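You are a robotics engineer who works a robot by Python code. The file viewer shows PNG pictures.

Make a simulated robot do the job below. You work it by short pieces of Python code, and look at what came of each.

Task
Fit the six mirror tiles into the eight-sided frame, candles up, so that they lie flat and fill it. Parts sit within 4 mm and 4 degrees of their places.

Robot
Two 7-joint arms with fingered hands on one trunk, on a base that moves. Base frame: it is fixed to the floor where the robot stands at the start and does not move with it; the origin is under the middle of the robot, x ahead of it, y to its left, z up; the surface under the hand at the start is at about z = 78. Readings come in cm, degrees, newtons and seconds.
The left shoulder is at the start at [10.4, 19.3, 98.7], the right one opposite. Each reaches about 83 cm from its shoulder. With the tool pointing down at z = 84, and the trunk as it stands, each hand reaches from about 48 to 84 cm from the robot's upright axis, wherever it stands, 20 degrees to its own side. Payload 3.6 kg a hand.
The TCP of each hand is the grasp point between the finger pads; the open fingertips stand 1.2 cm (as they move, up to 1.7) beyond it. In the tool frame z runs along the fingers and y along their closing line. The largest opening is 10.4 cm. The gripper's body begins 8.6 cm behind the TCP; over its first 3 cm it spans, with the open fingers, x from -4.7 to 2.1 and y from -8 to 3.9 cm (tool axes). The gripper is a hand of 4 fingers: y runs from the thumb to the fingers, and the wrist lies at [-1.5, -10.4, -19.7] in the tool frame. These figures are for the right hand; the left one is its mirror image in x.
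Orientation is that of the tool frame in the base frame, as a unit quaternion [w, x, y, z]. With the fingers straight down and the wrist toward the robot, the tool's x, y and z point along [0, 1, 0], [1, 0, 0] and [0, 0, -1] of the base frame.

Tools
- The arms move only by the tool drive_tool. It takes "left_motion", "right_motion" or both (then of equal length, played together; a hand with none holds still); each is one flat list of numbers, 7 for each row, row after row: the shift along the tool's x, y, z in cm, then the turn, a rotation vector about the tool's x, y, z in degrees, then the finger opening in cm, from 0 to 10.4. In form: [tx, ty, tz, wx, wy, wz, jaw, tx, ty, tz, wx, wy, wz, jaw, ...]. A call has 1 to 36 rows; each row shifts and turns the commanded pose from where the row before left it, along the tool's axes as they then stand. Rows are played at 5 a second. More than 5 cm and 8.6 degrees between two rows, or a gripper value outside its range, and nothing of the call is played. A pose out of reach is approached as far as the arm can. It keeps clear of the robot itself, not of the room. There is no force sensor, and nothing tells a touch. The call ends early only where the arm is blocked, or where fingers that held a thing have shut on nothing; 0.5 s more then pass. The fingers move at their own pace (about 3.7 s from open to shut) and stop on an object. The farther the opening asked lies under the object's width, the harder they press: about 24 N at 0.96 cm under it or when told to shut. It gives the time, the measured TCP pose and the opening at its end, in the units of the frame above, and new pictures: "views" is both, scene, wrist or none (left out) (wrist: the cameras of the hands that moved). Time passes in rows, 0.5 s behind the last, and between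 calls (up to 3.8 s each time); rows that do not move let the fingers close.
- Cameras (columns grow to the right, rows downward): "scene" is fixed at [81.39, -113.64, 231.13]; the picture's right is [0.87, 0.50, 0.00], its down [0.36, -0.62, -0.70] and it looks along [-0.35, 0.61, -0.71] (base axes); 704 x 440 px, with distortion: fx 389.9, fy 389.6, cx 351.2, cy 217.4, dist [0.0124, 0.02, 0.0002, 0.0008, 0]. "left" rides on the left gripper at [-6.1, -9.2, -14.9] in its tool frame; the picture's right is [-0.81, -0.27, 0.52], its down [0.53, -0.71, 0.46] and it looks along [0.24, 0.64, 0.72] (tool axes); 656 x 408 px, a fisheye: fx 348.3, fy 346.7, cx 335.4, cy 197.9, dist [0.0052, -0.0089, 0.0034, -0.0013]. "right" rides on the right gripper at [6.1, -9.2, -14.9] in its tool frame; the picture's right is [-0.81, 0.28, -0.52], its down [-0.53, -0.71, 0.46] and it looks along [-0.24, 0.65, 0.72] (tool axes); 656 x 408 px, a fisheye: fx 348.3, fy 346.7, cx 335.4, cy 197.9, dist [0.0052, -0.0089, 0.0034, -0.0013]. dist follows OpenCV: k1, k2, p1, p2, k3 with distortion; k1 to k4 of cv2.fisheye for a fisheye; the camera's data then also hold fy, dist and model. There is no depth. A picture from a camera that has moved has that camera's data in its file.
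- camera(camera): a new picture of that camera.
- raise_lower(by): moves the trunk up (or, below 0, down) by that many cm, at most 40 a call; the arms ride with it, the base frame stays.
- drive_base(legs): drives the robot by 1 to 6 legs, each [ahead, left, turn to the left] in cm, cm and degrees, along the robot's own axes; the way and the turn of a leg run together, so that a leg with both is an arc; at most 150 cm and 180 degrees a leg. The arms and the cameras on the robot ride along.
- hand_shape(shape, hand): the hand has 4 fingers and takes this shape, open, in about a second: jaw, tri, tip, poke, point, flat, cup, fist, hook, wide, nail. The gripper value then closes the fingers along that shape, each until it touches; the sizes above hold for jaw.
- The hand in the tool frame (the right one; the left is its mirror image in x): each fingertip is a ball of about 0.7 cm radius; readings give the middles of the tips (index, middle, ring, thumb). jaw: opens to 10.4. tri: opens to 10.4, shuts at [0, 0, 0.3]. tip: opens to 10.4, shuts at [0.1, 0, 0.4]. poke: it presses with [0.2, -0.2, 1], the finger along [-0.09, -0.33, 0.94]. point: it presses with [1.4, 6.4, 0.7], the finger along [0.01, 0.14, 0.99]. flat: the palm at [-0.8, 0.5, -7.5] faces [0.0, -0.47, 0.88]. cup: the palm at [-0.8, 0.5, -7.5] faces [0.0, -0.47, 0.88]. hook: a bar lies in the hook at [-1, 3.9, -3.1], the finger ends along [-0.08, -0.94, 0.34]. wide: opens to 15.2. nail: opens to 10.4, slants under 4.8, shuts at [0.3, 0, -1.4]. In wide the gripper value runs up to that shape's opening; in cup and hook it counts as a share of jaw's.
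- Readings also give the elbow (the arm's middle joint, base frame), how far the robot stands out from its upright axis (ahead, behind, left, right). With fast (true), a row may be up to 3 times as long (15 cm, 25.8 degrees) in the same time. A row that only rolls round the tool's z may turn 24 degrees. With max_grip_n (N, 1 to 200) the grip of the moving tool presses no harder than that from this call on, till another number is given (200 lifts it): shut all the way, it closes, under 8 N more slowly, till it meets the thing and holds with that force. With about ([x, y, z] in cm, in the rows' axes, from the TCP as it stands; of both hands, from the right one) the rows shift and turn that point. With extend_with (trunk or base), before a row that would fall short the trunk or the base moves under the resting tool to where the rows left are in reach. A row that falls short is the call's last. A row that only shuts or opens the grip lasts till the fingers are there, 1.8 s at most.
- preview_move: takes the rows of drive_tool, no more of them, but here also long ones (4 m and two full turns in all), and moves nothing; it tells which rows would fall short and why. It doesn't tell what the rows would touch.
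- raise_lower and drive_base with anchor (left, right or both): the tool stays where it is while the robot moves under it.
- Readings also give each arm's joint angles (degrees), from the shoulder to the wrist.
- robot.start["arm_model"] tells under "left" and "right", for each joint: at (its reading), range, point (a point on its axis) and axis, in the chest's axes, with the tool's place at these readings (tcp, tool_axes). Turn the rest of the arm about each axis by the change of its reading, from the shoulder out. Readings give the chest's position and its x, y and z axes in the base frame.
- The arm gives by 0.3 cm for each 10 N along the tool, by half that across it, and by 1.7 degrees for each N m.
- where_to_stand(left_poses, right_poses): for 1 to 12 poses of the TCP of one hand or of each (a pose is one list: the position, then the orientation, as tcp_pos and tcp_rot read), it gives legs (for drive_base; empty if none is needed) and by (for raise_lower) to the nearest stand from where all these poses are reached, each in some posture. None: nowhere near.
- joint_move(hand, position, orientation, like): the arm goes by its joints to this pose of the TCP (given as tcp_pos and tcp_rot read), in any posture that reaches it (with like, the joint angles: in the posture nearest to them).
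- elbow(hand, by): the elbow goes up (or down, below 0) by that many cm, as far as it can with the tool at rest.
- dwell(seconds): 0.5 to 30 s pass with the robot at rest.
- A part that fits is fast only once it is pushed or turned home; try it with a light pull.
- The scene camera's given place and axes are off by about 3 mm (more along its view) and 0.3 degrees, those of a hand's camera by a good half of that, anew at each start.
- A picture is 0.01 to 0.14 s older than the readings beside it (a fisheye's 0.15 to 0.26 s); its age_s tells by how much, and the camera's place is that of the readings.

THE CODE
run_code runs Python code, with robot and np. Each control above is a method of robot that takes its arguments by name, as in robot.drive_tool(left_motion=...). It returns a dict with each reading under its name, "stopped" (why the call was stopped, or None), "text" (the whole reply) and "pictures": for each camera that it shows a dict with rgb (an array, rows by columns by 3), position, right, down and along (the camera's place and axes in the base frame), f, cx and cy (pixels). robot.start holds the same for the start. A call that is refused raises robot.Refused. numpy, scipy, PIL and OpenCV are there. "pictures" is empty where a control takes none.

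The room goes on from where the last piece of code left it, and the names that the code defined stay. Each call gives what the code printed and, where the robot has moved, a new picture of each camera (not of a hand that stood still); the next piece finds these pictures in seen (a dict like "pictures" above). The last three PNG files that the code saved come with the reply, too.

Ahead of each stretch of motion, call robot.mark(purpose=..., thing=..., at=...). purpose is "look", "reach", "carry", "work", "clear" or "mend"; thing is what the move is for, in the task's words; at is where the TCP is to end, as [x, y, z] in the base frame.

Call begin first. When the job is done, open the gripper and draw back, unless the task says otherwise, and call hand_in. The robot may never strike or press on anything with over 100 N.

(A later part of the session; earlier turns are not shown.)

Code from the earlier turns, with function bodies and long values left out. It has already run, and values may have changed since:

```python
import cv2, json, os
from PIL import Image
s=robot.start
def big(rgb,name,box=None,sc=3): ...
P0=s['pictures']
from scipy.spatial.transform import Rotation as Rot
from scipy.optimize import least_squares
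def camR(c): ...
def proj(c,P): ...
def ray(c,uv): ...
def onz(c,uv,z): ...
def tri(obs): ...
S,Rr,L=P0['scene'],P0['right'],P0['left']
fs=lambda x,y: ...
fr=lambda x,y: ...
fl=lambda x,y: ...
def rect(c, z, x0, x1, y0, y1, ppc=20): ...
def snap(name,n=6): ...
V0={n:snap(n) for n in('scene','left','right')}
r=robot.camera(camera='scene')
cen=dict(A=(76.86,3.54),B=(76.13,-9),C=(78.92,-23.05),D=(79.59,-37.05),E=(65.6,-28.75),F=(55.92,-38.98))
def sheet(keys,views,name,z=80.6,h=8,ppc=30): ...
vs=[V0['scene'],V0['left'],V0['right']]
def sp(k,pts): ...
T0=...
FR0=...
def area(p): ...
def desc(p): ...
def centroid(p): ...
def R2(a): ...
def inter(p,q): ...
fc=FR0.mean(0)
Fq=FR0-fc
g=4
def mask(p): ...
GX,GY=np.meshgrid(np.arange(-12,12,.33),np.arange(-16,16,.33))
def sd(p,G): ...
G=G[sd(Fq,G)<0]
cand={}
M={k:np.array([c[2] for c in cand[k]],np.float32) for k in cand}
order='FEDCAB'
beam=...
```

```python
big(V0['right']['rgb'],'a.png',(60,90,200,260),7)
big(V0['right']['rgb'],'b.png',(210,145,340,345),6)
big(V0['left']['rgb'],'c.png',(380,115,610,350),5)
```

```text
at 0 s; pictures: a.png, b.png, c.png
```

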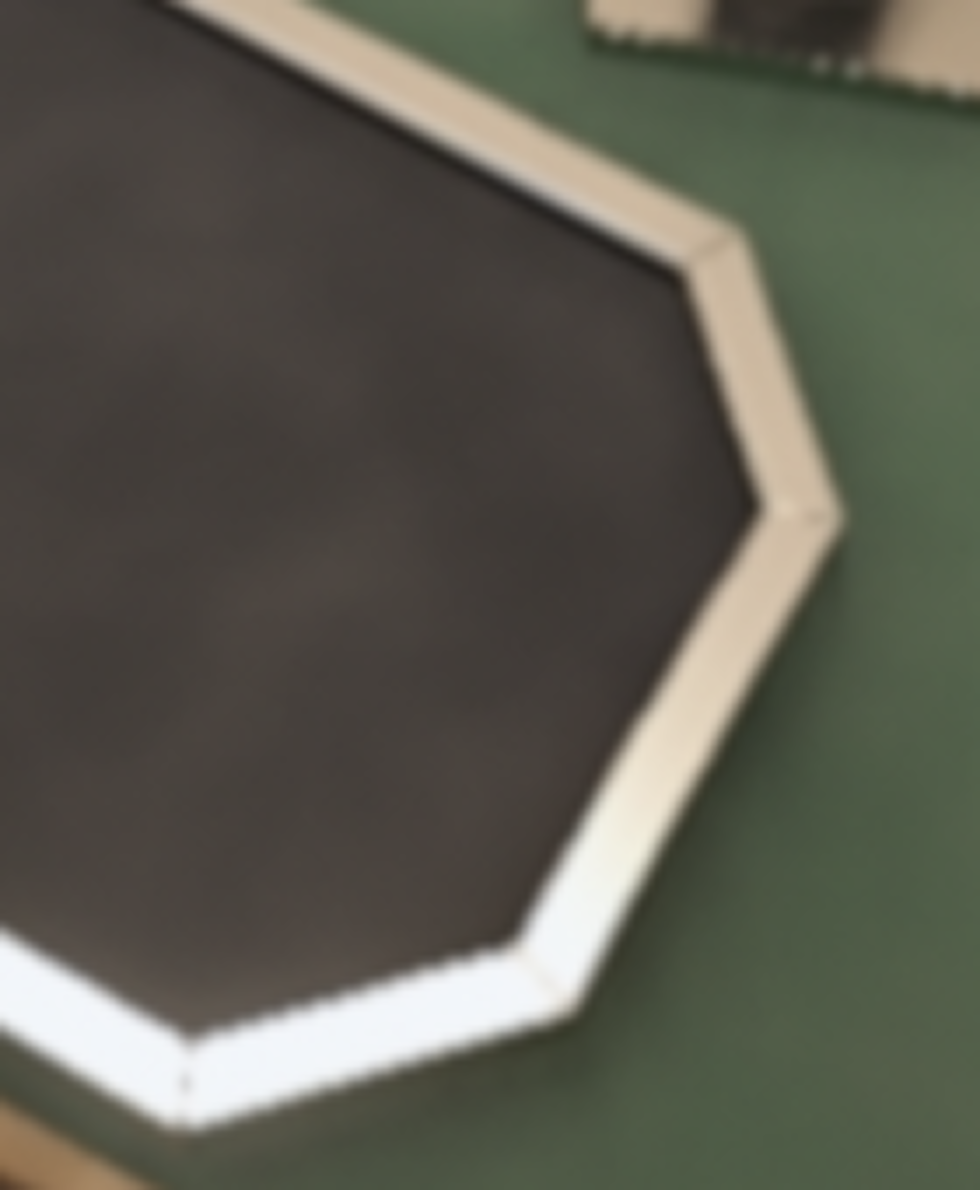

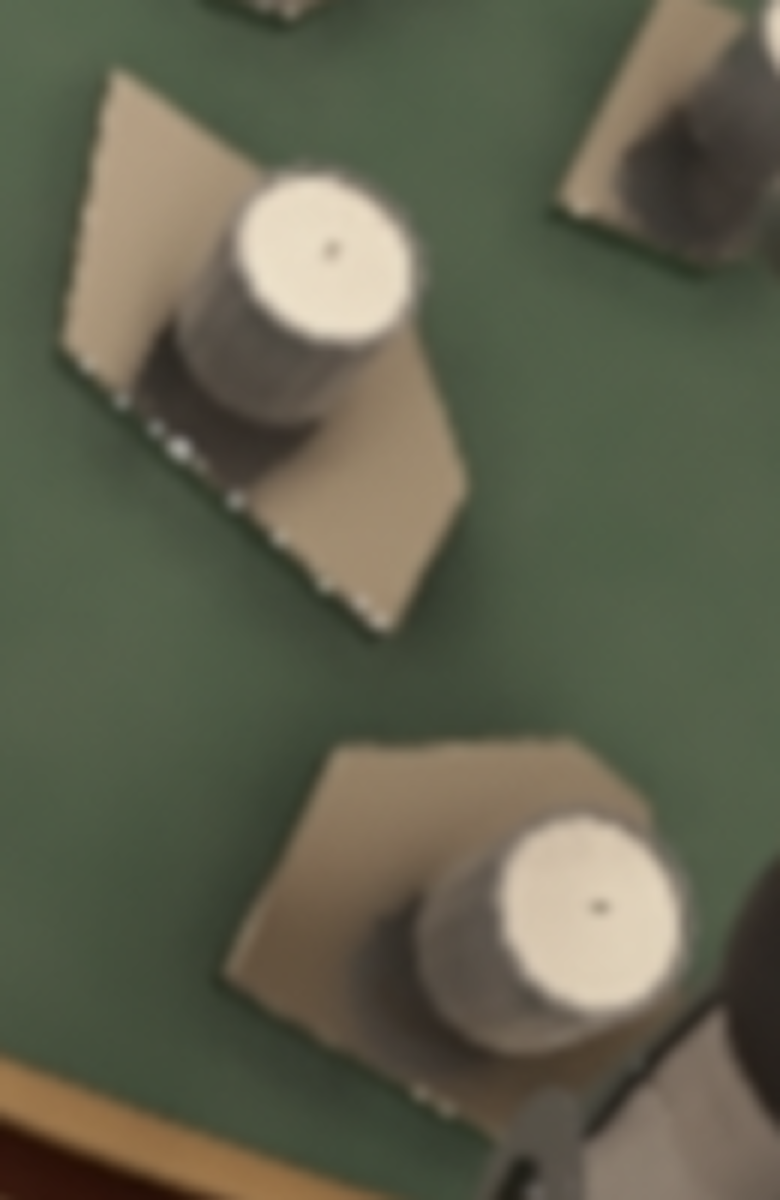

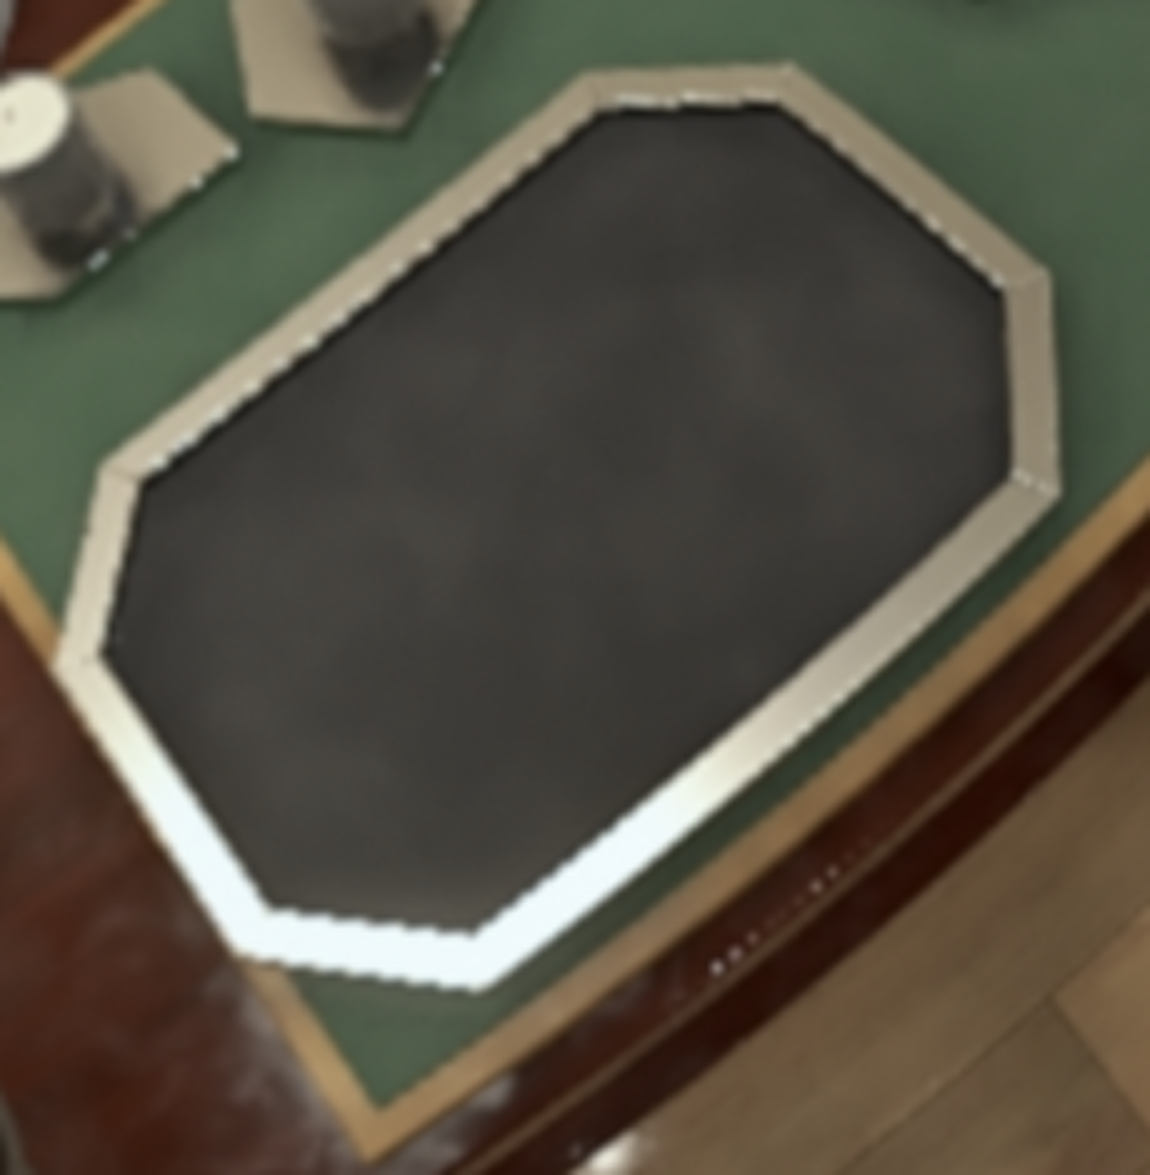

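```python
from scipy.ndimage import map_coordinates, gaussian_filter1d
KEYS='ABCDEF'
def offs(p,d):
    # clockwise polygon; d>0 shrinks (d scalar or per edge)
    e=np.roll(p,-1,0)-p;n=np.c_[-e[:,1],e[:,0]];n/=np.linalg.norm(n,axis=1)[:,None]
    h=(n*p).sum(1)-d;n0=np.roll(n,1,0);h0=np.roll(h,1)
    det=n0[:,0]*n[:,1]-n0[:,1]*n[:,0]
    return np.c_[(h0*n[:,1]-h*n0[:,1])/det,(n0[:,0]*h-n[:,0]*h0)/det]
def octa(m):
    a,b,c=m['oct']
    return np.array([[b,a-c],[b,-a+c],[b-c,-a],[-b+c,-a],[-b,-a+c],[-b,a-c],[-b+c,a],[b-c,a]])
def cells(m):
    O=octa(m);a,b,c=m['oct'];t=m['bp'];i1,i2,i3,i4=m['ip'].reshape(4,2)
    EB=np.array([b,t[0]]);BC=np.array([b,t[1]]);CD=O[1]+(O[2]-O[1])*t[2]/(c*2**.5);DF=O[3]+(O[4]-O[3])*t[3]/(c*2**.5);FA=np.array([-b,t[4]]);AE=np.array([t[5],a])
    return dict(A=np.array([AE,i1,i2,FA,O[5],O[6]]),B=np.array([i1,EB,BC,i3,i2]),C=np.array([BC,O[1],CD,i4,i3]),
      D=np.array([i4,CD,O[2],O[3],DF]),E=np.array([AE,O[7],O[0],EB,i1]),F=np.array([i2,i3,i4,DF,O[4],FA]))
def shapes(m):
    out={};cs={}
    for k,p in cells(m).items():
        q=offs(p,m['gap'][0]);c=centroid(q);out[k]=q-c;cs[k]=c
    return out,cs
m=dict(oct=np.array([13.45,8.7,4.0]),bp=np.array([5.1,.5,3.85,4.7,1.3,-3.4]),ip=np.array([-.5,6.7,-2.8,1.3,.4,-3.4,.3,-5.5]),gap=np.array([.08]))
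def kab(p,q):
    pc,qc=p.mean(0),q.mean(0);H=(p-pc).T@(q-qc);a=np.degrees(np.arctan2(H[0,1]-H[1,0],H[0,0]+H[1,1]));t=qc-R2(a)@pc
    return a,t,(p@R2(a).T+t-q)
def f0(x):
    m['bp']=x[:6];m['ip']=x[6:14];m['gap']=x[14:15];sh,_=shapes(m);r=[]
    for k in KEYS:
        p,q=sh[k],T0[k]
        if k=='F':p=p[[0,1,2,5]];q=q[[0,1,2,4]]
        a,t,e=kab(p,q);m['p'+k]=np.r_[t,a];r.append(e.ravel())
    return np.concatenate(r)
o=least_squares(f0,np.r_[m['bp'],m['ip'],m['gap']]);r=f0(o.x);print(np.abs(r).max(),r.std());print(m)
im=np.full((600,900,3),255,np.uint8);sh,cs=shapes(m)
tp=lambda p:np.round(np.c_[450-30*p[:,1],300-30*p[:,0]]).astype(np.int32)
cv2.polylines(im,[tp(octa(m))],True,(0,0,0),1)
for k in KEYS:
    q=(T0[k]-m['p'+k][:2])@R2(m['p'+k][2])+cs[k];cv2.polylines(im,[tp(q)],True,(255,0,0),1)
    cv2.polylines(im,[tp(sh[k]+cs[k])],True,(0,0,255),1)
    c=tp(cs[k][None])[0];cv2.circle(im,tuple(int(v) for v in c),60,(0,128,0));cv2.putText(im,k,tuple(int(v) for v in c),0,1,(0,0,0))
Image.fromarray(im).save('a.png');print(cs)
```

```text
0.27794265040725064 0.07592001598512349
{'oct': array([13.45,  8.7 ,  4.  ]), 'bp': array([ 5.1 ,  0.35,  3.76,  4.78,  1.28, -3.28]), 'ip': array([-0.39,  6.67, -3.06,  1.47,  0.16, -3.12, -0.26, -5.35]), 'gap': array([0.07]), 'pA': array([76.96,  3.64,  6.6 ]), 'pB': array([ 76.34,  -9.07, -82.24]), 'pC': array([ 79.09, -23.13,  28.55]), 'pD': array([ 79.82, -37.14, -31.46]), 'pE': array([ 65.82, -28.92, -92.67]), 'pF': array([ 56.08, -39.03,  -3.19])}
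{'A': array([-4.98,  6.83]), 'B': array([2.88, 2.12]), 'C': array([ 5.13, -5.58]), 'D': array([ -0.95, -10.34]), 'E': array([3.18, 9.59]), 'F': array([-5.07, -3.6 ])}
at 0 s; pictures: a.png
```

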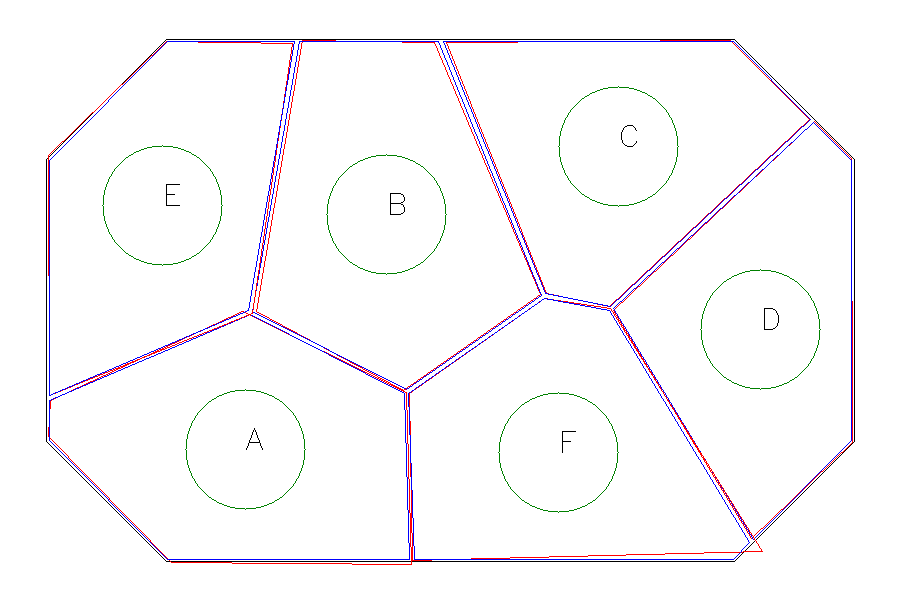

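```python
m.update(fr=np.array([57.2,-4.3,7.2]),rim=np.array([.15,1.4]),zf=np.array([81.1]),zt=np.array([80.5]),hc=np.array([4.0]),rw=np.array([1.9]),
  mat=np.array([66.4,-17.4,7.2,18.4,28.4,79.7]),matw=np.array([1.0]),
  c_scene=np.zeros(6),c_left=np.zeros(6),c_right=np.zeros(6),b_scene=np.zeros(1),b_left=np.zeros(1),b_right=np.zeros(1))
for k in KEYS: m['o'+k]=np.zeros(2)
def corr(c,d):
    R=camR(c);c2=dict(c);c2['position']=np.asarray(c['position'])+d[:3]@R
    R2_=Rot.from_rotvec(np.radians(d[3:])).as_matrix().T@R
    c2['right'],c2['down'],c2['along']=R2_;return c2
def vcam(v,m):
    return corr(v['c'],m['c_'+v['cam']]+(m[v['key']] if v.get('key') in m else 0))
def tilepose(m,v,k):
    s=v['st'].get(k)
    if s is None: return None
    p=m[s]
    if len(p)==3:
        z=m['zt'][0] if s[0]=='p' else m['zq'][0]
        return Rot.from_euler('z',p[2],degrees=True).as_matrix(),np.r_[p[:2],z]
    R=Rot.from_rotvec(np.radians([p[4],p[5],0])).as_matrix()@Rot.from_euler('z',p[2],degrees=True).as_matrix()
    return R,np.r_[p[:2],p[3]]
def polysamp(p,ns):
    P=[];N=[];E=[];Dd=[]
    for i in range(len(p)):
        e=p[(i+1)%len(p)]-p[i];l=np.hypot(*e);t=(np.arange(ns[i])+.5)/ns[i]
        P.append(p[i]+t[:,None]*e);N.append(np.tile([-e[1]/l,e[0]/l],(ns[i],1)));E+= [i]*ns[i];Dd.append(np.minimum(t,1-t)*l)
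    return np.vstack(P),np.vstack(N),np.array(E),np.concatenate(Dd)
NS={}
def ps(name,p,step=.3):
    if name not in NS: NS[name]=np.maximum(2,(desc(p)[0]/step).astype(int))
    return polysamp(p,NS[name])
z3=lambda p,z=0:np.c_[p,np.full(len(p),z)]
ang=np.arange(36)*np.pi/18;CIR=np.c_[np.cos(ang),np.sin(ang)]
def local(m):
    sh,cs=shapes(m);L={}
    for k in KEYS: L['t'+k]=ps('t'+k,sh[k])
    O=octa(m);L['fi']=ps('fi',offs(O,-m['rim'][0]),.45);L['fo']=ps('fo',offs(O,-m['rim'][1]),.45)
    a,b=m['mat'][3:5];L['mat']=ps('mat',np.array([[a,b],[a,-b],[-a,-b],[-a,b]]),1.0)
    return L
def curves(m,v,L=None):
    L=L or local(m);C={}
    for k in KEYS:
        tp_=tilepose(m,v,k)
        if tp_ is None: continue
        R,t=tp_;P,N,E,D=L['t'+k]
        C['t'+k]=(z3(P)@R.T+t,z3(N)@R.T,E,D)
        C['w'+k]=(z3(CIR*m['rw'][0]+m['o'+k],m['hc'][0])@R.T+t,z3(CIR)@R.T,np.zeros(36,int),np.full(36,9.))
    fr_=m[v.get('fr','fr')];R=R2(fr_[2])
    for n,sg in(('fi',-1),('fo',1)):
        P,N,E,D=L[n];C[n]=(z3(P@R.T+fr_[:2],m['zf'][0]),sg*z3(N@R.T),E,D)
    R=R2(m['mat'][2]);P,N,E,D=L['mat'];C['mat']=(z3(P@R.T+m['mat'][:2],m['mat'][5]),-z3(N@R.T),E,D)
    return C   # normals point from bright to dark
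def occl(m,v,c,pad=3):
    H,W=v['c']['rgb'].shape[:2];ms={}
    for k in KEYS:
        tp_=tilepose(m,v,k)
        if tp_ is None: continue
        R,t=tp_
        def hull(P):
            a=np.zeros((H,W),np.uint8);uv=proj(c,P@R.T+t)
            cv2.fillConvexPoly(a,cv2.convexHull(np.round(uv).astype(np.int32)),1);return a
        cc=CIR*2.1+m['o'+k];sh=shapes(m)[0][k]
        up=hull(np.vstack([z3(cc,0),z3(cc,m['hc'][0]+.1)]));dn=hull(np.vstack([z3(cc,0),z3(cc,-m['hc'][0])]));tl=hull(np.vstack([z3(sh,0),z3(sh,-.7)]))
        K=cv2.getStructuringElement(cv2.MORPH_ELLIPSE,(2*pad+1,)*2)
        ms[k]=[cv2.dilate(a,K) for a in(up,dn&tl,tl)]
    return ms
def measure(m,v,rng=3.,minc=4):
    c=vcam(v,m);C=curves(m,v);img=v['c'].get('rgbf',v['c']['rgb']).astype(np.float32);H,W=img.shape[:2]
    g=img[...,0]*.7+img[...,1]*.2+img[...,2]*.1
    ms=occl(m,v,c,1 if v['cam']=='scene' else 3);obs={}
    for n,(P,N,E,D) in C.items():
        if n in v.get('skip',()): continue
        uv=proj(c,P);T=np.cross([0,0,1.],N);tv=proj(c,P+.01*T)-uv;nv=proj(c,P+.01*N)-uv
        sc=np.linalg.norm(tv,axis=1)*100;tv/=np.linalg.norm(tv,axis=1)[:,None];nn=np.c_[-tv[:,1],tv[:,0]];nn*=np.sign((nn*nv).sum(1))[:,None]
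        ok=(uv[:,0]>5)&(uv[:,0]<W-6)&(uv[:,1]>5)&(uv[:,1]<H-6)&(D*sc>(1.5 if v['cam']=='scene' else 3))
        bad=v['mask'].copy()
        for k,(up,dn,tl) in ms.items():
            if n!='w'+k and n[0]!='w': bad|=up
            if n=='t'+k: bad|=dn
            elif n[0]!='w' and (len(m[v['st'][k]])==6 or (n=='fi' and v['st'][k][0]=='q')): bad|=tl
            if n[0]=='w' and n!='w'+k and len(m[v['st'][k]])==6: bad|=tl|up
        ii=np.clip(np.round(uv).astype(int),0,[W-1,H-1]);ok&=bad[ii[:,1],ii[:,0]]==0
        s=np.arange(-rng-3,rng+3.01,.25);idx=[];pt=[];ct=[]
        for i in np.nonzero(ok)[0]:
            q=uv[i]+s[:,None,None]*nn[i]+np.array([-.8,0,.8])[None,:,None]*tv[i]
            pr=map_coordinates(g,[q[...,1],q[...,0]],order=1,mode='nearest').mean(1)
            d=-gaussian_filter1d(pr,2.5,order=1)*4;w=np.abs(s)<=rng;j=np.argmax(np.where(w,d,-1e9))
            if d[j]<minc or d[j-1]>d[j] or d[j+1]>d[j]: continue
            if n[0]!='w' and pr[max(j-10,0):j].max()>228: continue
            off=s[j]+.25*.5*(d[j-1]-d[j+1])/(d[j-1]-2*d[j]+d[j+1])
            idx.append(i);pt.append(uv[i]+off*nn[i]);ct.append(d[j])
        if idx:
            idx=np.array(idx);vd=c['position']-P[idx];vd/=np.linalg.norm(vd,axis=1)[:,None]
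            face=(vd*N[idx]).sum(1)
            w=np.ones(len(idx))
            if n[0]=='t': w=np.where(face>.05,.5,1.)
            if n=='fi': w=np.where(face>0,.3,.6)
            if n=='mat': w*=.6
            if v['cam']=='scene' and n[0]=='t': w*=.4
            obs[n]=(idx,np.array(pt),nn[idx],w)
    v['obs']=obs
def resid(m,v,L=None,split=False):
    c=vcam(v,m);C=curves(m,v,L);ns=list(v['obs'])
    if not ns: return np.zeros(0)
    P=np.vstack([C[n][0][v['obs'][n][0]] for n in ns]);pt,nn,w=[np.concatenate([v['obs'][n][j] for n in ns]) for j in(1,2,3)]
    r=((pt-proj(c,P))*nn).sum(1)-m['b_'+v['cam']][0]
    if split: return dict(zip(ns,np.split(r,np.cumsum([len(v['obs'][n][0]) for n in ns])[:-1])))
    return r*w
PRI=dict(c_scene=(0,np.array([.3,.3,.6,.3,.3,.3])),c_left=(0,.15),c_right=(0,.15),b_scene=(0,.3),b_left=(0,.15),b_right=(0,.15),gap=(.1,.001))
for k in KEYS: PRI['o'+k]=(0,.1)
def rob(r,k=.4): return np.sign(r)*k*np.sqrt(np.log1p((r/k)**2))
def fit(m,views,keys,sig=.6,nfev=12,extra=None):
    sz=[len(m[k]) for k in keys];x0=np.concatenate([m[k] for k in keys]).astype(float)
    def put(x):
        for k,a in zip(keys,np.split(x,np.cumsum(sz)[:-1])): m[k]=a.copy()
    def f(dx):
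        put(x0+dx);L=local(m)
        r=[rob(resid(m,v,L))/sig for v in views]+[(m[k]-PRI[k][0])/PRI[k][1] for k in keys if k in PRI]+[dx*.05]
        if extra: r.append(extra(m))
        return np.concatenate(r)
    def jac(dx):
        f0=f(dx);J=np.empty((len(f0),len(dx)))
        for i in range(len(dx)):
            d=dx.copy();d[i]+=1e-5;J[:,i]=(f(d)-f0)/1e-5
        return J
    o=least_squares(f,np.zeros(len(x0)),jac,max_nfev=nfev);put(x0+o.x)
    sdv=np.sqrt(np.diag(np.linalg.inv(o.jac.T@o.jac)))
    return dict(zip(keys,np.split(sdv,np.cumsum(sz)[:-1])))
def draw(m,v,name,box=None,sc=3,pts=True):
    c=vcam(v,m);im=v['c']['rgb'];box=box or (0,0,im.shape[1],im.shape[0])
    im=cv2.resize(im[box[1]:box[3],box[0]:box[2]],None,fx=sc,fy=sc,interpolation=cv2.INTER_CUBIC)
    t=lambda p:tuple(int(a) for a in np.round(((p-box[:2]+.5)*sc-.5)*16))
    for n,(P,N,E,D) in curves(m,v).items():
        for p in proj(c,P): cv2.circle(im,t(p),16,(0,255,255),-1,cv2.LINE_AA,4)
    if pts:
      for n,o in v.get('obs',{}).items():
        for p in o[1]: cv2.circle(im,t(p),16,(255,0,0),-1,cv2.LINE_AA,4)
    Image.fromarray(im).save(name)
def pmask(shape,*polys):
    a=np.zeros(shape[:2],np.uint8)
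    for p in polys: cv2.fillPoly(a,[np.array(p,np.int32)],1)
    return a
st0={k:'p'+k for k in KEYS}
VW=[dict(cam='scene',c=V0['scene'],st=st0,mask=pmask((440,704),[(380,260),(400,275),(405,290),(400,302),(380,300)])),
 dict(cam='left',c=V0['left'],st=st0,mask=pmask((408,656),[(0,100),(270,105),(338,170),(338,200),(405,370),(400,408),(0,408)])),
 dict(cam='right',c=V0['right'],st=st0,mask=pmask((408,656),[(656,100),(410,105),(365,143),(333,178),(336,196),(362,212),(345,260),(325,305),(288,330),(268,385),(280,408),(656,408)]))]
GK=['oct','bp','ip','fr','rim','zf','zt','hc','rw','mat','c_scene','c_left','c_right','b_scene','b_left','b_right']+['p'+k for k in KEYS]+['o'+k for k in KEYS]
import time;t=time.time()
for rng in(4,2.5,1.5):
    for v in VW: measure(m,v,rng if v['cam']!='scene' else min(rng,2))
    sdv=fit(m,VW,GK)
print(time.time()-t)
for k in GK: print(k,m[k],sdv[k])
for v in VW: print(v['cam'],{n:(len(r),round(float(np.median(r)),2),round(float(r.std()),2)) for n,r in resid(m,v,split=True).items()})
draw(m,VW[0],'a.png',(360,240,500,400),7);draw(m,VW[1],'b.png',(330,0,656,350),4);draw(m,VW[2],'c.png',(0,0,380,370),4)
```

```text
8.710052967071533
oct [13.5   8.82  4.02] [0.07 0.05 0.03]
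bp [ 5.11  0.55  3.7   4.44  1.35 -3.39] [0.08 0.1  0.13 0.16 0.09 0.09]
ip [-0.39  6.51 -3.12  1.43  0.17 -3.11 -0.26 -5.31] [0.06 0.08 0.05 0.07 0.07 0.09 0.08 0.08]
fr [57.09 -4.2   7.34] [0.14 0.13 0.13]
rim [0.02 1.4 ] [0.05 0.04]
zf [80.68] [0.2]
zt [80.23] [0.21]
hc [3.92] [0.03]
rw [1.89] [0.02]
mat [ 66.44 -17.35   7.31  18.53  28.51  79.16] [0.16 0.13 0.11 0.07 0.11 0.21]
c_scene [ 0.06 -0.11  0.38 -0.25 -0.02  0.02] [0.26 0.26 0.54 0.09 0.09 0.12]
c_left [-0.07  0.11  0.12 -0.09  0.14  0.04] [0.12 0.12 0.11 0.09 0.08 0.08]
c_right [ 0.2   0.06 -0.03  0.   -0.03 -0.05] [0.11 0.12 0.11 0.1  0.08 0.08]
b_scene [0.09] [0.04]
b_left [0.07] [0.07]
b_right [0.09] [0.08]
pA [77.12  3.67  7.  ] [0.19 0.15 0.6 ]
pB [ 76.49  -8.98 -82.61] [0.19 0.13 0.73]
pC [ 79.35 -23.21  27.68] [0.2  0.13 0.63]
pD [ 79.99 -37.3  -33.08] [0.2  0.16 1.11]
pE [ 65.92 -29.   -92.9 ] [0.16 0.13 0.44]
pF [ 56.11 -39.34  -3.06] [0.14 0.15 0.8 ]
oA [0.01 0.01] [0.04 0.04]
oB [ 0.   -0.02] [0.03 0.04]
oC [-0.01  0.  ] [0.04 0.04]
oD [ 0.02 -0.01] [0.06 0.04]
oE [-0.   -0.01] [0.03 0.03]
oF [-0.   -0.01] [0.04 0.06]
scene {'tA': (28, -0.24, 0.35), 'wA': (36, -0.02, 0.09), 'tB': (51, -0.13, 0.43), 'wB': (36, 0.06, 0.08), 'tC': (45, -0.15, 0.28), 'wC': (36, 0.14, 0.09), 'tD': (34, -0.15, 0.19), 'wD': (22, 0.56, 0.26), 'tE': (63, -0.07, 0.29), 'wE': (36, 0.06, 0.07), 'tF': (58, -0.01, 0.23), 'wF': (36, 0.0, 0.09), 'fi': (106, -0.07, 0.09), 'fo': (111, -0.06, 0.26), 'mat': (158, -0.03, 0.27)}
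left {'tA': (53, 0.03, 0.15), 'wA': (36, 0.06, 0.29), 'tB': (56, -0.04, 0.11), 'wB': (36, -0.1, 0.12), 'tC': (52, 0.02, 0.13), 'wC': (36, 0.0, 0.18), 'tD': (30, 0.05, 0.08), 'wD': (36, -0.05, 0.15), 'tE': (61, -0.01, 0.14), 'wE': (36, -0.03, 0.12), 'tF': (22, 0.02, 0.1), 'wF': (1, 0.17, 0.0), 'fi': (116, 0.04, 0.22), 'fo': (132, 0.02, 0.11), 'mat': (115, 0.04, 0.11)}
right {'tA': (47, -0.06, 0.19), 'wA': (36, 0.03, 0.21), 'tB': (59, 0.03, 0.17), 'wB': (36, -0.03, 0.18), 'tC': (62, -0.0, 0.11), 'wC': (36, 0.12, 0.26), 'tD': (32, 0.01, 0.14), 'wD': (23, -0.1, 0.21), 'tE': (70, 0.04, 0.21), 'wE': (36, 0.0, 0.19), 'tF': (48, 0.02, 0.27), 'wF': (33, -0.13, 0.14), 'fi': (83, 0.4, 0.28), 'fo': (87, 0.01, 0.12), 'mat': (82, -0.01, 0.12)}
at 0 s; pictures: a.png, b.png, c.png
```

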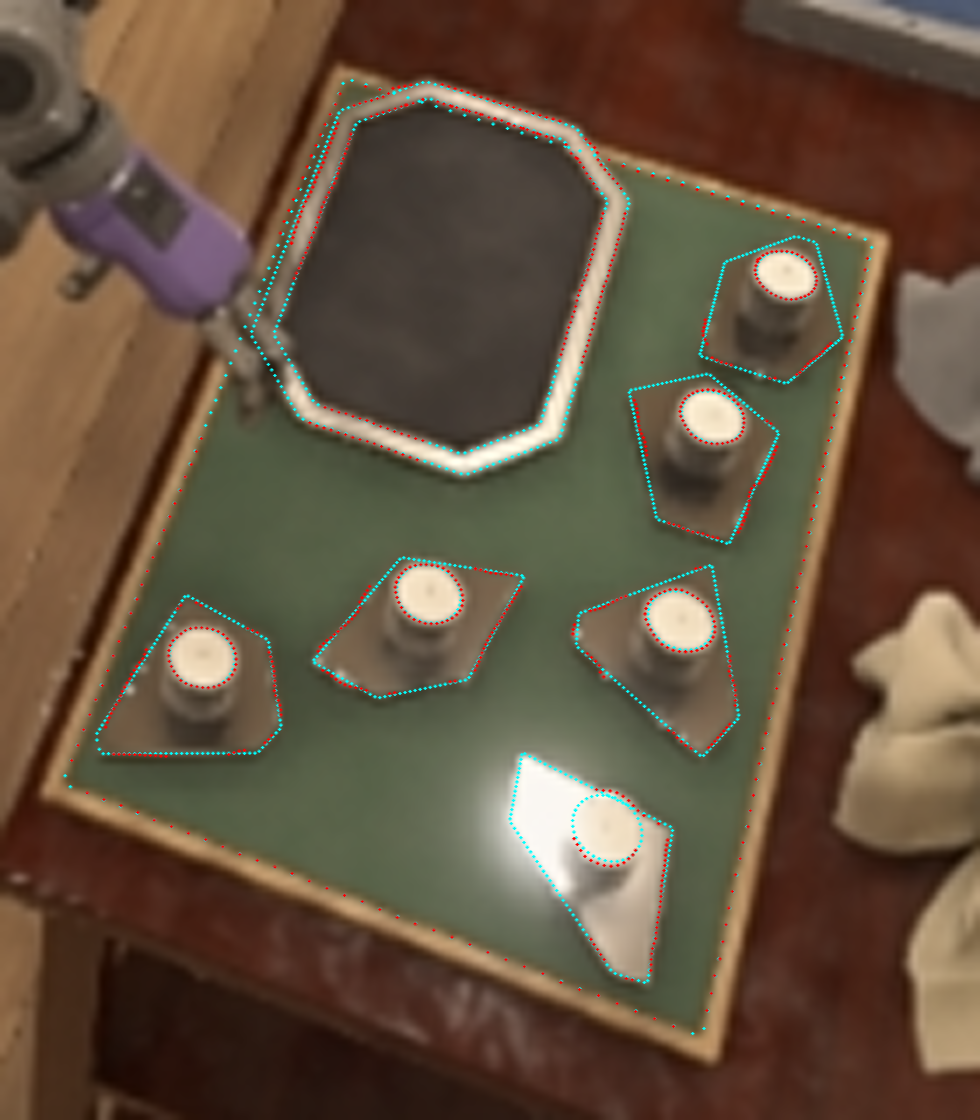

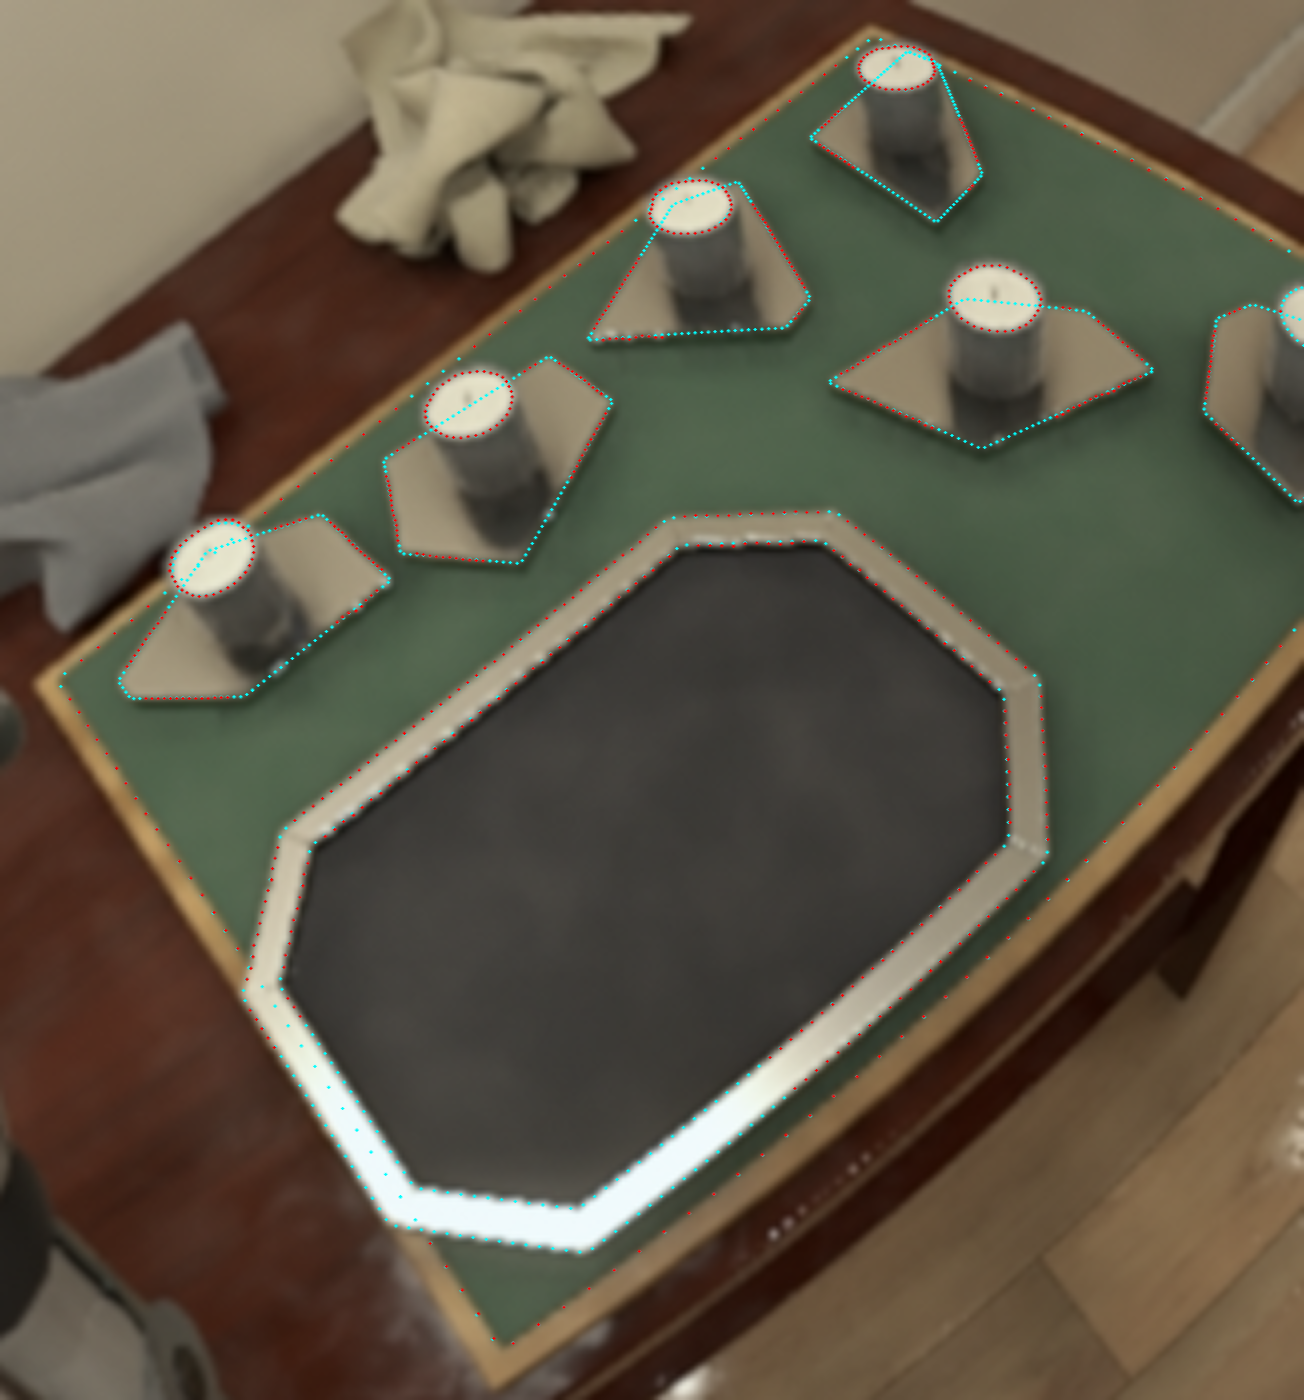

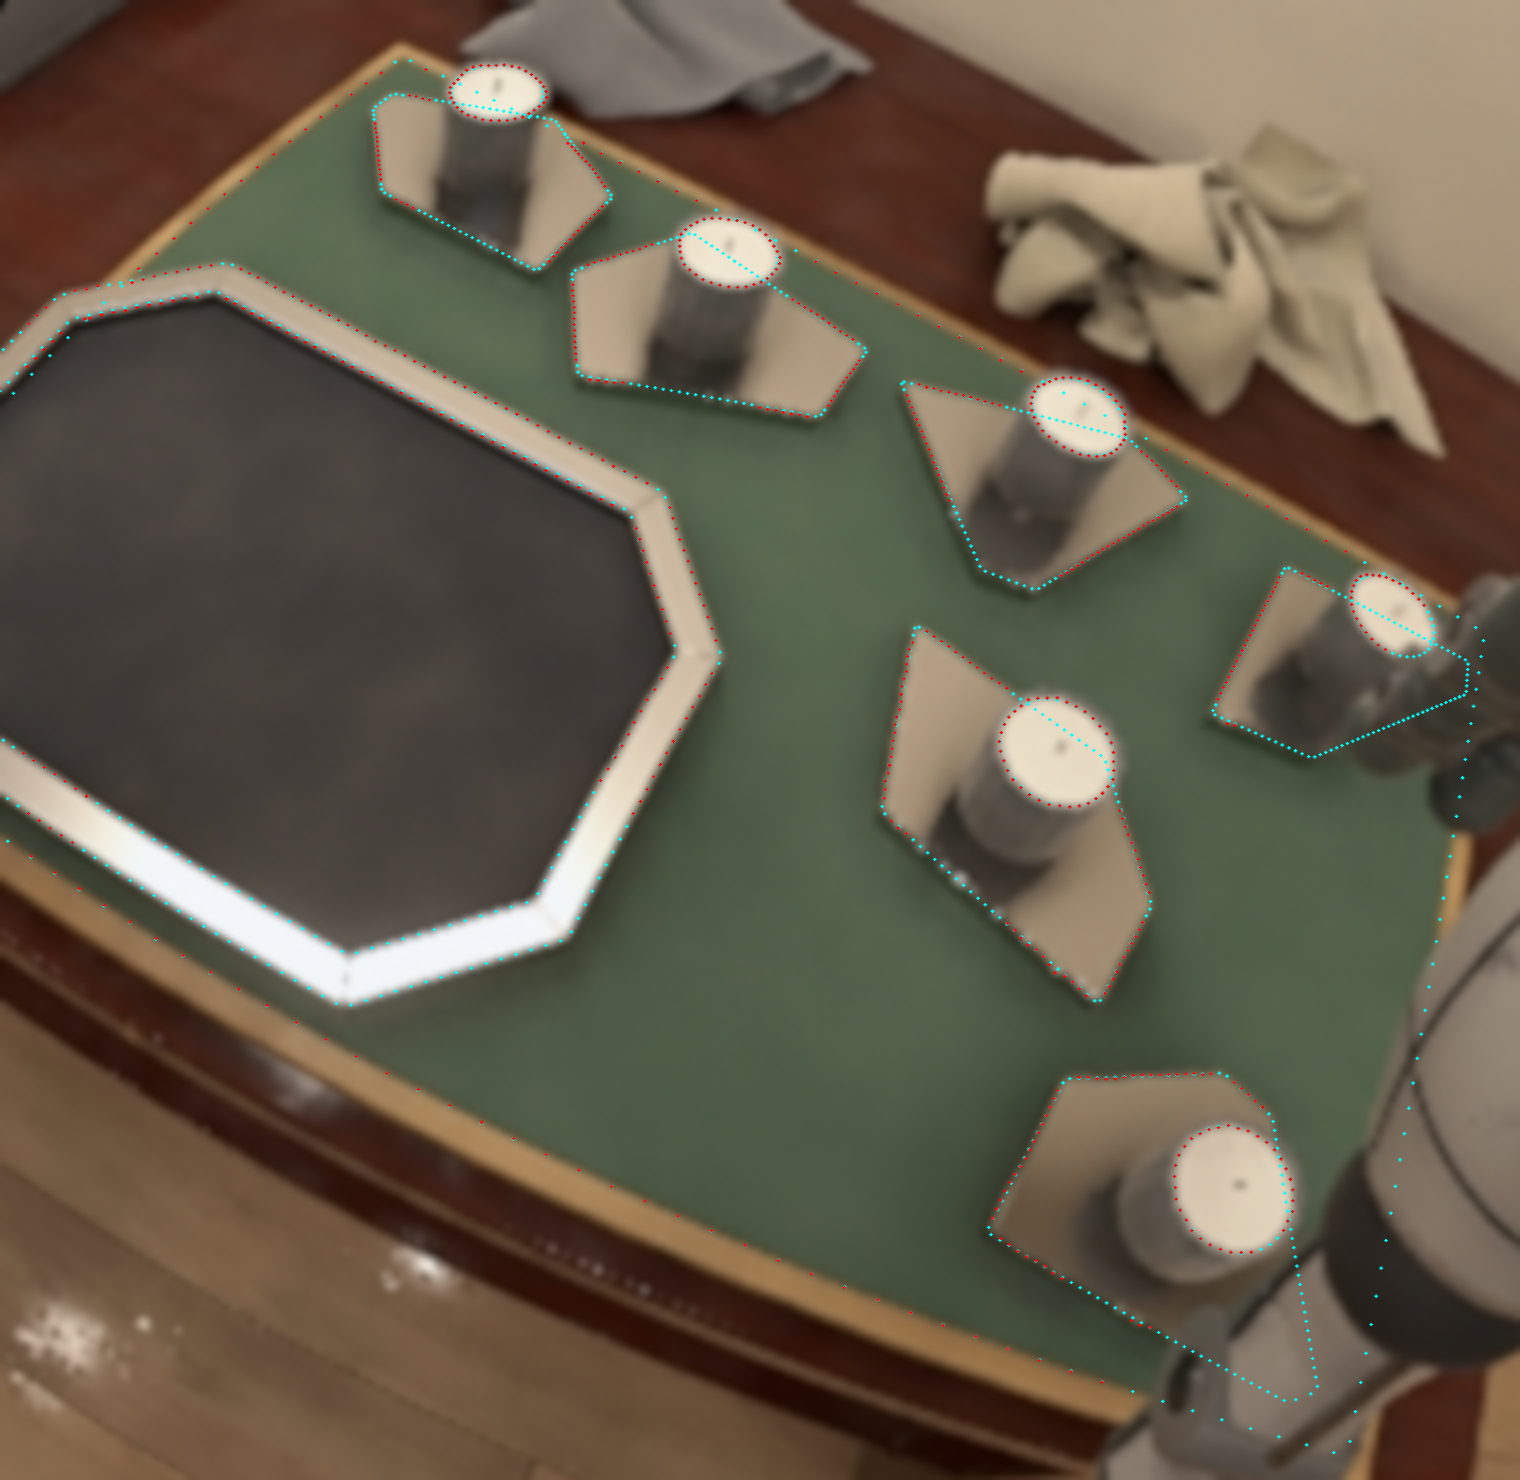

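```python
AM=robot.start['arm_model']
def fk(h,q,chest=None):
    a=AM[h];cp,ca=chest or CH
    R=np.eye(3);t=np.zeros(3);pts=[];axs=[]
    for i in range(7):
        ax=np.array(a['axis'][i]);ax/=np.linalg.norm(ax);p=np.array(a['point'][i]);pts.append(R@p+t);axs.append(R@ax)
        Ri=cv2.Rodrigues(ax*np.radians(q[i]-a['at'][i]))[0];t=t+R@(p-Ri@p);R=R@Ri
    p=R@a['tcp']+t;Rt=R@np.array(a['tool_axes']).T
    return cp+ca.T@p,ca.T@Rt,cp+np.array(pts)@ca,np.array(axs)@ca
CH=(np.array(s['chest position']),np.array(s['chest axes']))
def Rtool(yaw,tilt=0):
    return Rot.from_euler('z',yaw,degrees=True).as_matrix()@np.array([[0,1,0],[1,0,0],[0,0,-1.]])@Rot.from_euler('x',tilt,degrees=True).as_matrix()
def ik(h,p,R,q0,chest=None,it=60):
    rg=np.array(AM[h]['range']);q=np.array(q0,float);mid=rg.mean(1);hw=(rg[:,1]-rg[:,0])/2
    for i in range(it):
        pp,RR,pts,axs=fk(h,q,chest)
        e=np.r_[p-pp,20*cv2.Rodrigues(R@RR.T)[0].ravel()]
        J=np.vstack([np.cross(axs,pp-pts).T,20*axs.T])
        Ji=J.T@np.linalg.inv(J@J.T+1*np.eye(6));u=(q-mid)/hw
        dq=Ji@e+(np.eye(7)-np.linalg.pinv(J)@J)@(-.3*u**5)*(i<it-8)
        dq=np.degrees(dq);dq*=min(1,15/(np.abs(dq).max()+1e-9));q=np.clip(q+dq,rg[:,0],rg[:,1])
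    return q,np.linalg.norm(e),np.minimum(q-rg[:,0],rg[:,1]-q).min()
def target(k):
    cs=shapes(m)[1];return np.r_[R2(m['fr'][2])@cs[k]+m['fr'][:2],m['fr'][2]]
for k in KEYS: print(k,m['p'+k],target(k),target(k)[2]-m['p'+k][2])
yaws=np.arange(-120,121,20)
def table(h,p,chest=None):
    out={};q0=ik(h,p,Rtool(0),s[h+'_joint angles'],chest)[0]
    for seq in(yaws[yaws>=0],yaws[yaws<0][::-1]):
        q=q0
        for y in seq:
            q,e,mg=ik(h,p,Rtool(y),q,chest,30);out[y]=('%4d'%mg if e<.2 else '   .')
    return ' '.join(out[y] for y in yaws)
print('          ',' '.join('%4d'%y for y in yaws))
for h in('left','right'):
  for k in KEYS:
    print(h[0],k,'pick  ',table(h,np.r_[m['p'+k][:2],82.5]))
    print(h[0],k,'place ',table(h,np.r_[target(k)[:2],83]))
```

```text
A [77.12  3.67  7.  ] [51.21  1.94  7.34] 0.34439782719109324
B [ 76.49  -8.98 -82.61] [59.7  -1.74  7.34] 89.95008793698408
C [ 79.35 -23.21  27.68] [62.98 -9.    7.34] -20.341093132380955
D [ 79.99 -37.3  -33.08] [ 57.6  -14.62   7.34] 40.41862887137854
E [ 65.92 -29.   -92.9 ] [59.03  5.72  7.34] 100.24214155817296
F [ 56.11 -39.34  -3.06] [52.45 -8.53  7.34] 10.398692464632777
           -120 -100  -80  -60  -40  -20    0   20   40   60   80  100  120
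l A pick      .    .    .    .   12   29   27   20    .    .    .    .    .
l A place    25   34   39   30   24   21   22   16   12    9    8    3    .
l B pick      .    .    .    .    .    .    .    .    .    .    .    .    .
l B place    18   30   39   44   42   36   27   19   14    9    4    .    .
l C pick      .    .    .    .    .    .    .    .    .    .    .    .    .
l C place     .   20   29   33   34   32   28   21   13    1    .    .    .
l D pick      .    .    .    .    .    .    .    .    .    .    .    .    .
l D place     9   21   27   30   29   26   20   13    5    .    .    .    .
l E pick      .    .    .    .    .    .    .    .    .    .    .    .    .
l E place    17   27   37   43   41   36   28   19   14   10    7    3    .
l F pick      .    .    .    .    .    .    .    .    .    .    .    .    .
l F place    27   36   42   41   37   31   22   16   12    8    3    .    .
r A pick      .    .    .    .    .    .    .    .    .    .    .    .    .
r A place     .    .    .    .    .    .    .    .    .    1    0    .    .
r B pick      .    .    .    .    .    .    .    .    .    .    .    .    .
r B place     .    .    .    .    .    .    .    .    0    0    .    .    .
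r C pick      .    .    .    .    .    .    .    .    .    .    .    .    .
r C place     .    .    .    .    .    .    0    4    6    5    0    .    .
r D pick      .    .    .    .    .    .    .    .    .    .    .    .    .
r D place     .    .    .    .    0    7   13   17   19   18   15    9    1
r E pick      .    .    .    4   10   15   19   21   20   15    4    .    .
r E place     .    .    .    .    .    .    .    .    .    .    .    .    .
r F pick      5   10   16   23   30   35   39   43   41   32   28   14    0
r F place     .    .    .    .    .    0    6   12   15   16   14   10    3
at 0 s; pictures: none, as the robot has not moved
```

```python
def quat(R): q=Rot.from_matrix(R).as_quat();return [q[3],q[0],q[1],q[2]]
def Rq(q): return Rot.from_quat([q[1],q[2],q[3],q[0]]).as_matrix()
def pose(p,y,t=0): return [float(a) for a in list(p)+quat(Rtool(y,t))]
for h in('right','left'):
  for k in KEYS:
    d=target(k)[2]-m['p'+k][2];y0=-d/2+(10 if h=='right' else -20)
    r=robot.where_to_stand(**{h+'_poses':[pose(np.r_[m['p'+k][:2],82.5],y0),pose(np.r_[target(k)[:2],83],y0+d)]})
    print(h,k,r['text'].replace('\n','; '))
rng_=np.random.default_rng(0)
for p,y in (([59.7,-1.7,83],45),([51,2,83],20),([76.5,-9,82.5],0)):
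  for i in range(8):
    rg=np.array(AM['right']['range']);q,e,mg=ik('right',np.array(p),Rtool(y),rng_.uniform(rg[:,0],rg[:,1])*.7,it=80)
    print(p,q.round(),round(e,2),round(mg),fk('right',q)[2][3])
```

```text
right A legs: [[15.0, 0.0, 0.0]]; by: 0.0
right B legs: [[15.0, 0.0, 0.0]]; by: 0.0
right C legs: [[15.0, 0.0, 0.0]]; by: 0.0
right D legs: [[15.0, 0.0, 0.0]]; by: 0.0
right E legs: []; by: 0.0
right F legs: []; by: 0.0
left A legs: [[15.0, 7.5, 0.0]]; by: 0.0
left B legs: [[15.0, -15.0, 0.0]]; by: 0.0
left C legs: [[22.5, -7.5, 0.0]]; by: 0.0
left D legs: [[15.0, -37.5, 0.0]]; by: -10.0
left E legs: [[15.0, -15.0, 0.0]]; by: 0.0
left F legs: [[7.5, -15.0, 0.0]]; by: 0.0
[59.7, -1.7, 83] [ 122.  -23. -144.    2.   13.  113.  172.] 32.37 0 [38.08 -5.48 93.35]
[59.7, -1.7, 83] [ 130.   34.  -85.   97. -100.   61. -159.] 0.0 13 [ 37.86 -34.4   99.7 ]
[59.7, -1.7, 83] [114.  30. -62.  97.  69. -76.  16.] 0.0 39 [ 38.14 -32.64  92.71]
[59.7, -1.7, 83] [-26. 147.  62.  96. -81.  39. 172.] 10.0 0 [ 35.85 -34.09 109.47]
[59.7, -1.7, 83] [  90.    2.  -19.   97. -145.  107.  172.] 0.32 0 [ 36.47 -19.65  81.24]
[59.7, -1.7, 83] [-35. 147.  74.  97.  90. -47.  22.] 0.0 0 [ 37.17 -33.92 105.93]
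[59.7, -1.7, 83] [ 130.   34.  -85.   97. -100.   61. -159.] 0.0 13 [ 37.86 -34.4   99.71]
[59.7, -1.7, 83] [ 170.    6. -147.   99. -164.  -15.  -47.] 12.29 0 [ 35.47 -20.98 117.46]
[51, 2, 83] [ -66.  -23. -117.    2. -112. -115.  172.] 90.08 0 [-16.03  -4.69 106.97]
[51, 2, 83] [128.  28. -81. 119.  59. -85.  70.] 0.0 25 [ 39.27 -31.53  98.59]
[51, 2, 83] [-34. 147.  79. 120.  66. -69.  79.] 3.76 0 [ 37.02 -33.85 106.6 ]
[51, 2, 83] [-34. 147.  79. 120.  66. -69.  79.] 3.76 0 [ 37.02 -33.85 106.6 ]
[51, 2, 83] [ -66.  147.  133.  115. -132.  115.  172.] 27.68 0 [ 37.38 -34.47  93.7 ]
[51, 2, 83] [ 72. -23. -16. 119. 163. 115. 171.] 4.25 0 [28.55 -6.31 76.63]
[51, 2, 83] [  75.  -20.  -20.  120.  164.  115. -172.] 6.9 0 [29.73 -7.83 76.78]
[51, 2, 83] [ 170.  -23.  -62.    2.  -92.  101. -172.] 33.64 0 [ 30.34  -4.7  118.01]
[76.5, -9, 82.5] [145. -23. 118.  59.  85.  47. 154.] 13.08 0 [ 39.37  -9.45 105.67]
[76.5, -9, 82.5] [117.  11. -53.  52.  40. -77.  31.] 0.0 34 [ 41.23 -23.15  94.35]
[76.5, -9, 82.5] [123.  14. -68.  52.  51. -72.  36.] 0.0 37 [ 41.28 -24.44  96.72]
[76.5, -9, 82.5] [112.   7. -38.  52.  26. -81.  25.] 0.0 30 [ 41.04 -21.06  92.18]
[76.5, -9, 82.5] [111.   5. -34.  52.  23. -82.  23.] 0.0 28 [ 40.97 -20.41  91.71]
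[76.5, -9, 82.5] [ 125.  -13. -147.    2. -164. -102.    3.] 38.08 0 [ 40.3  -10.77  94.38]
[76.5, -9, 82.5] [120.  13. -61.  52.  46. -75.  34.] 0.0 36 [ 41.27 -23.89  95.55]
[76.5, -9, 82.5] [117.  11. -52.  52.  39. -77.  31.] 0.0 34 [ 41.22 -22.98  94.12]
at 0 s; pictures: scene
```

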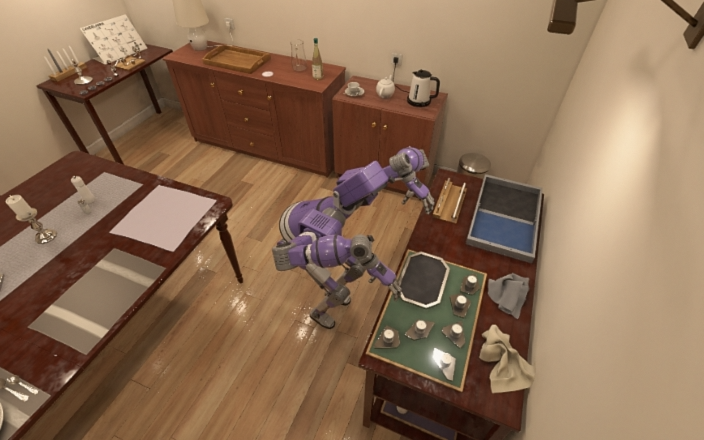

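```python
yaws=np.arange(-80,121,20)
QG=np.array([120,30,-65,90,55,-76,40.])
def table(h,p,chest=None):
    out={};q0=ik(h,p,Rtool(0),QG,chest)[0]
    for seq in(yaws[yaws>=0],yaws[yaws<0][::-1]):
        q=q0
        for y in seq:
            q,e,mg=ik(h,p,Rtool(y),q,chest,30);out[y]=('%4d'%mg if e<.2 else '   .')
    return ' '.join(out[y] for y in yaws),q0.round()
for b in([10,0],[12,-5]):
  ch=(CH[0]+[b[0],b[1],0],CH[1]);print(b);print('        ',' '.join('%4d'%y for y in yaws))
  for k in KEYS:
    print(k,'pick  ',*table('right',np.r_[m['p'+k][:2],82.5],ch))
    print(k,'place ',*table('right',np.r_[target(k)[:2],83],ch))
big(V0['scene']['rgb'],'a.png',(260,130,460,350),5)
print(onz(S,[[335,325],[310,315],[350,300]],0), onz(S,[[359,364],[413,230]],78))
```

```text
[10, 0]
          -80  -60  -40  -20    0   20   40   60   80  100  120
A pick      .    7   17   24   32   37   38   35   29    .    . [126.  11. -79.  75.  52. -83.  63.]
A place     .    7   11   13    9    6    7   11   17   26   33 [143.  19. -93. 135.  68. -98. 114.]
B pick      7   12   17   24   33   41   44   40   31   18    . [123.  31. -75.  90.  54. -81.  57.]
B place     9   10   11   15   19   18   21   27   35   35   26 [135.  30. -89. 124.  61. -93.  94.]
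C pick     10   15   22   31   39   44   42   33    9    .    . [117.  44. -65.  83.  58. -75.  36.]
C place     8    9   11   16   20   21   25   32   39   30   21 [129.  43. -83. 124.  58. -90.  79.]
D pick     15   21   30   38   44   43   35    .    .    .    . [114.  51. -57.  68.  65. -70.  12.]
D place     6    6    8    7    6    8   13   21   29   30   22 [127.  57. -78. 138.  60. -91.  78.]
E pick      4    8   16   26   28   33   42   37   26   16    7 [110.  70. -61. 116.  64. -76.  44.]
E place     7    9   12   15   21   25   26   31   38   38   29 [138.  15. -91. 116.  62. -94. 100.]
F pick      .    7   13   15   20   27   36   41   25   12    3 [ 94. 101. -52. 124.  79. -56.  30.]
F place     0    9    9    2    .    .    2    8   16   25   28 [137.  44. -87. 144.  64. -97.  99.]
[12, -5]
          -80  -60  -40  -20    0   20   40   60   80  100  120
A pick      .    .   11   20   26   31   33   31   25    .    . [128.   4. -81.  73.  52. -84.  69.]
A place     .    5   11   13   14   10    9   12   18   26   35 [145.   8. -93. 129.  71. -98. 121.]
B pick      5   11   16   22   31   40   44   42   35   23    . [125.  26. -79.  92.  54. -84.  65.]
B place     8   10   11   15   20   19   21   25   33   38   29 [139.  20. -91. 122.  63. -95. 101.]
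C pick      9   13   19   27   37   44   44   37   26    .    . [119.  42. -69.  90.  56. -78.  46.]
C place     9    9   11   15   19   19   22   29   37   33   25 [133.  34. -87. 124.  60. -92.  89.]
D pick     11   17   25   35   42   44   39   28    .    .    . [114.  53. -60.  81.  63. -72.  24.]
D place     5    8    9    7    4    5    9   15   23   32   26 [133.  47. -85. 140.  61. -94.  91.]
E pick      4    7   13   20   20   25   32   41   31   21   12 [114.  67. -66. 123.  61. -80.  54.]
E place     4    8   11   15   20   27   28   32   39   38   32 [140.   5. -92. 111.  65. -95. 105.]
F pick      .    2    5    5    9   16   24   33   32   18    8 [ 93. 101. -50. 134.  74. -60.  42.]
F place     .    6   10    5    0    .    0    6   13   21   29 [142.  31. -91. 143.  67. -98. 111.]
[[  8.47  -7.96   0.  ]
 [ -9.8  -10.     0.  ]
 [  7.52  13.28   0.  ]] [[ 50.42 -53.48  78.  ]
 [ 39.92  24.59  78.  ]]
at 0 s; pictures: a.png
```

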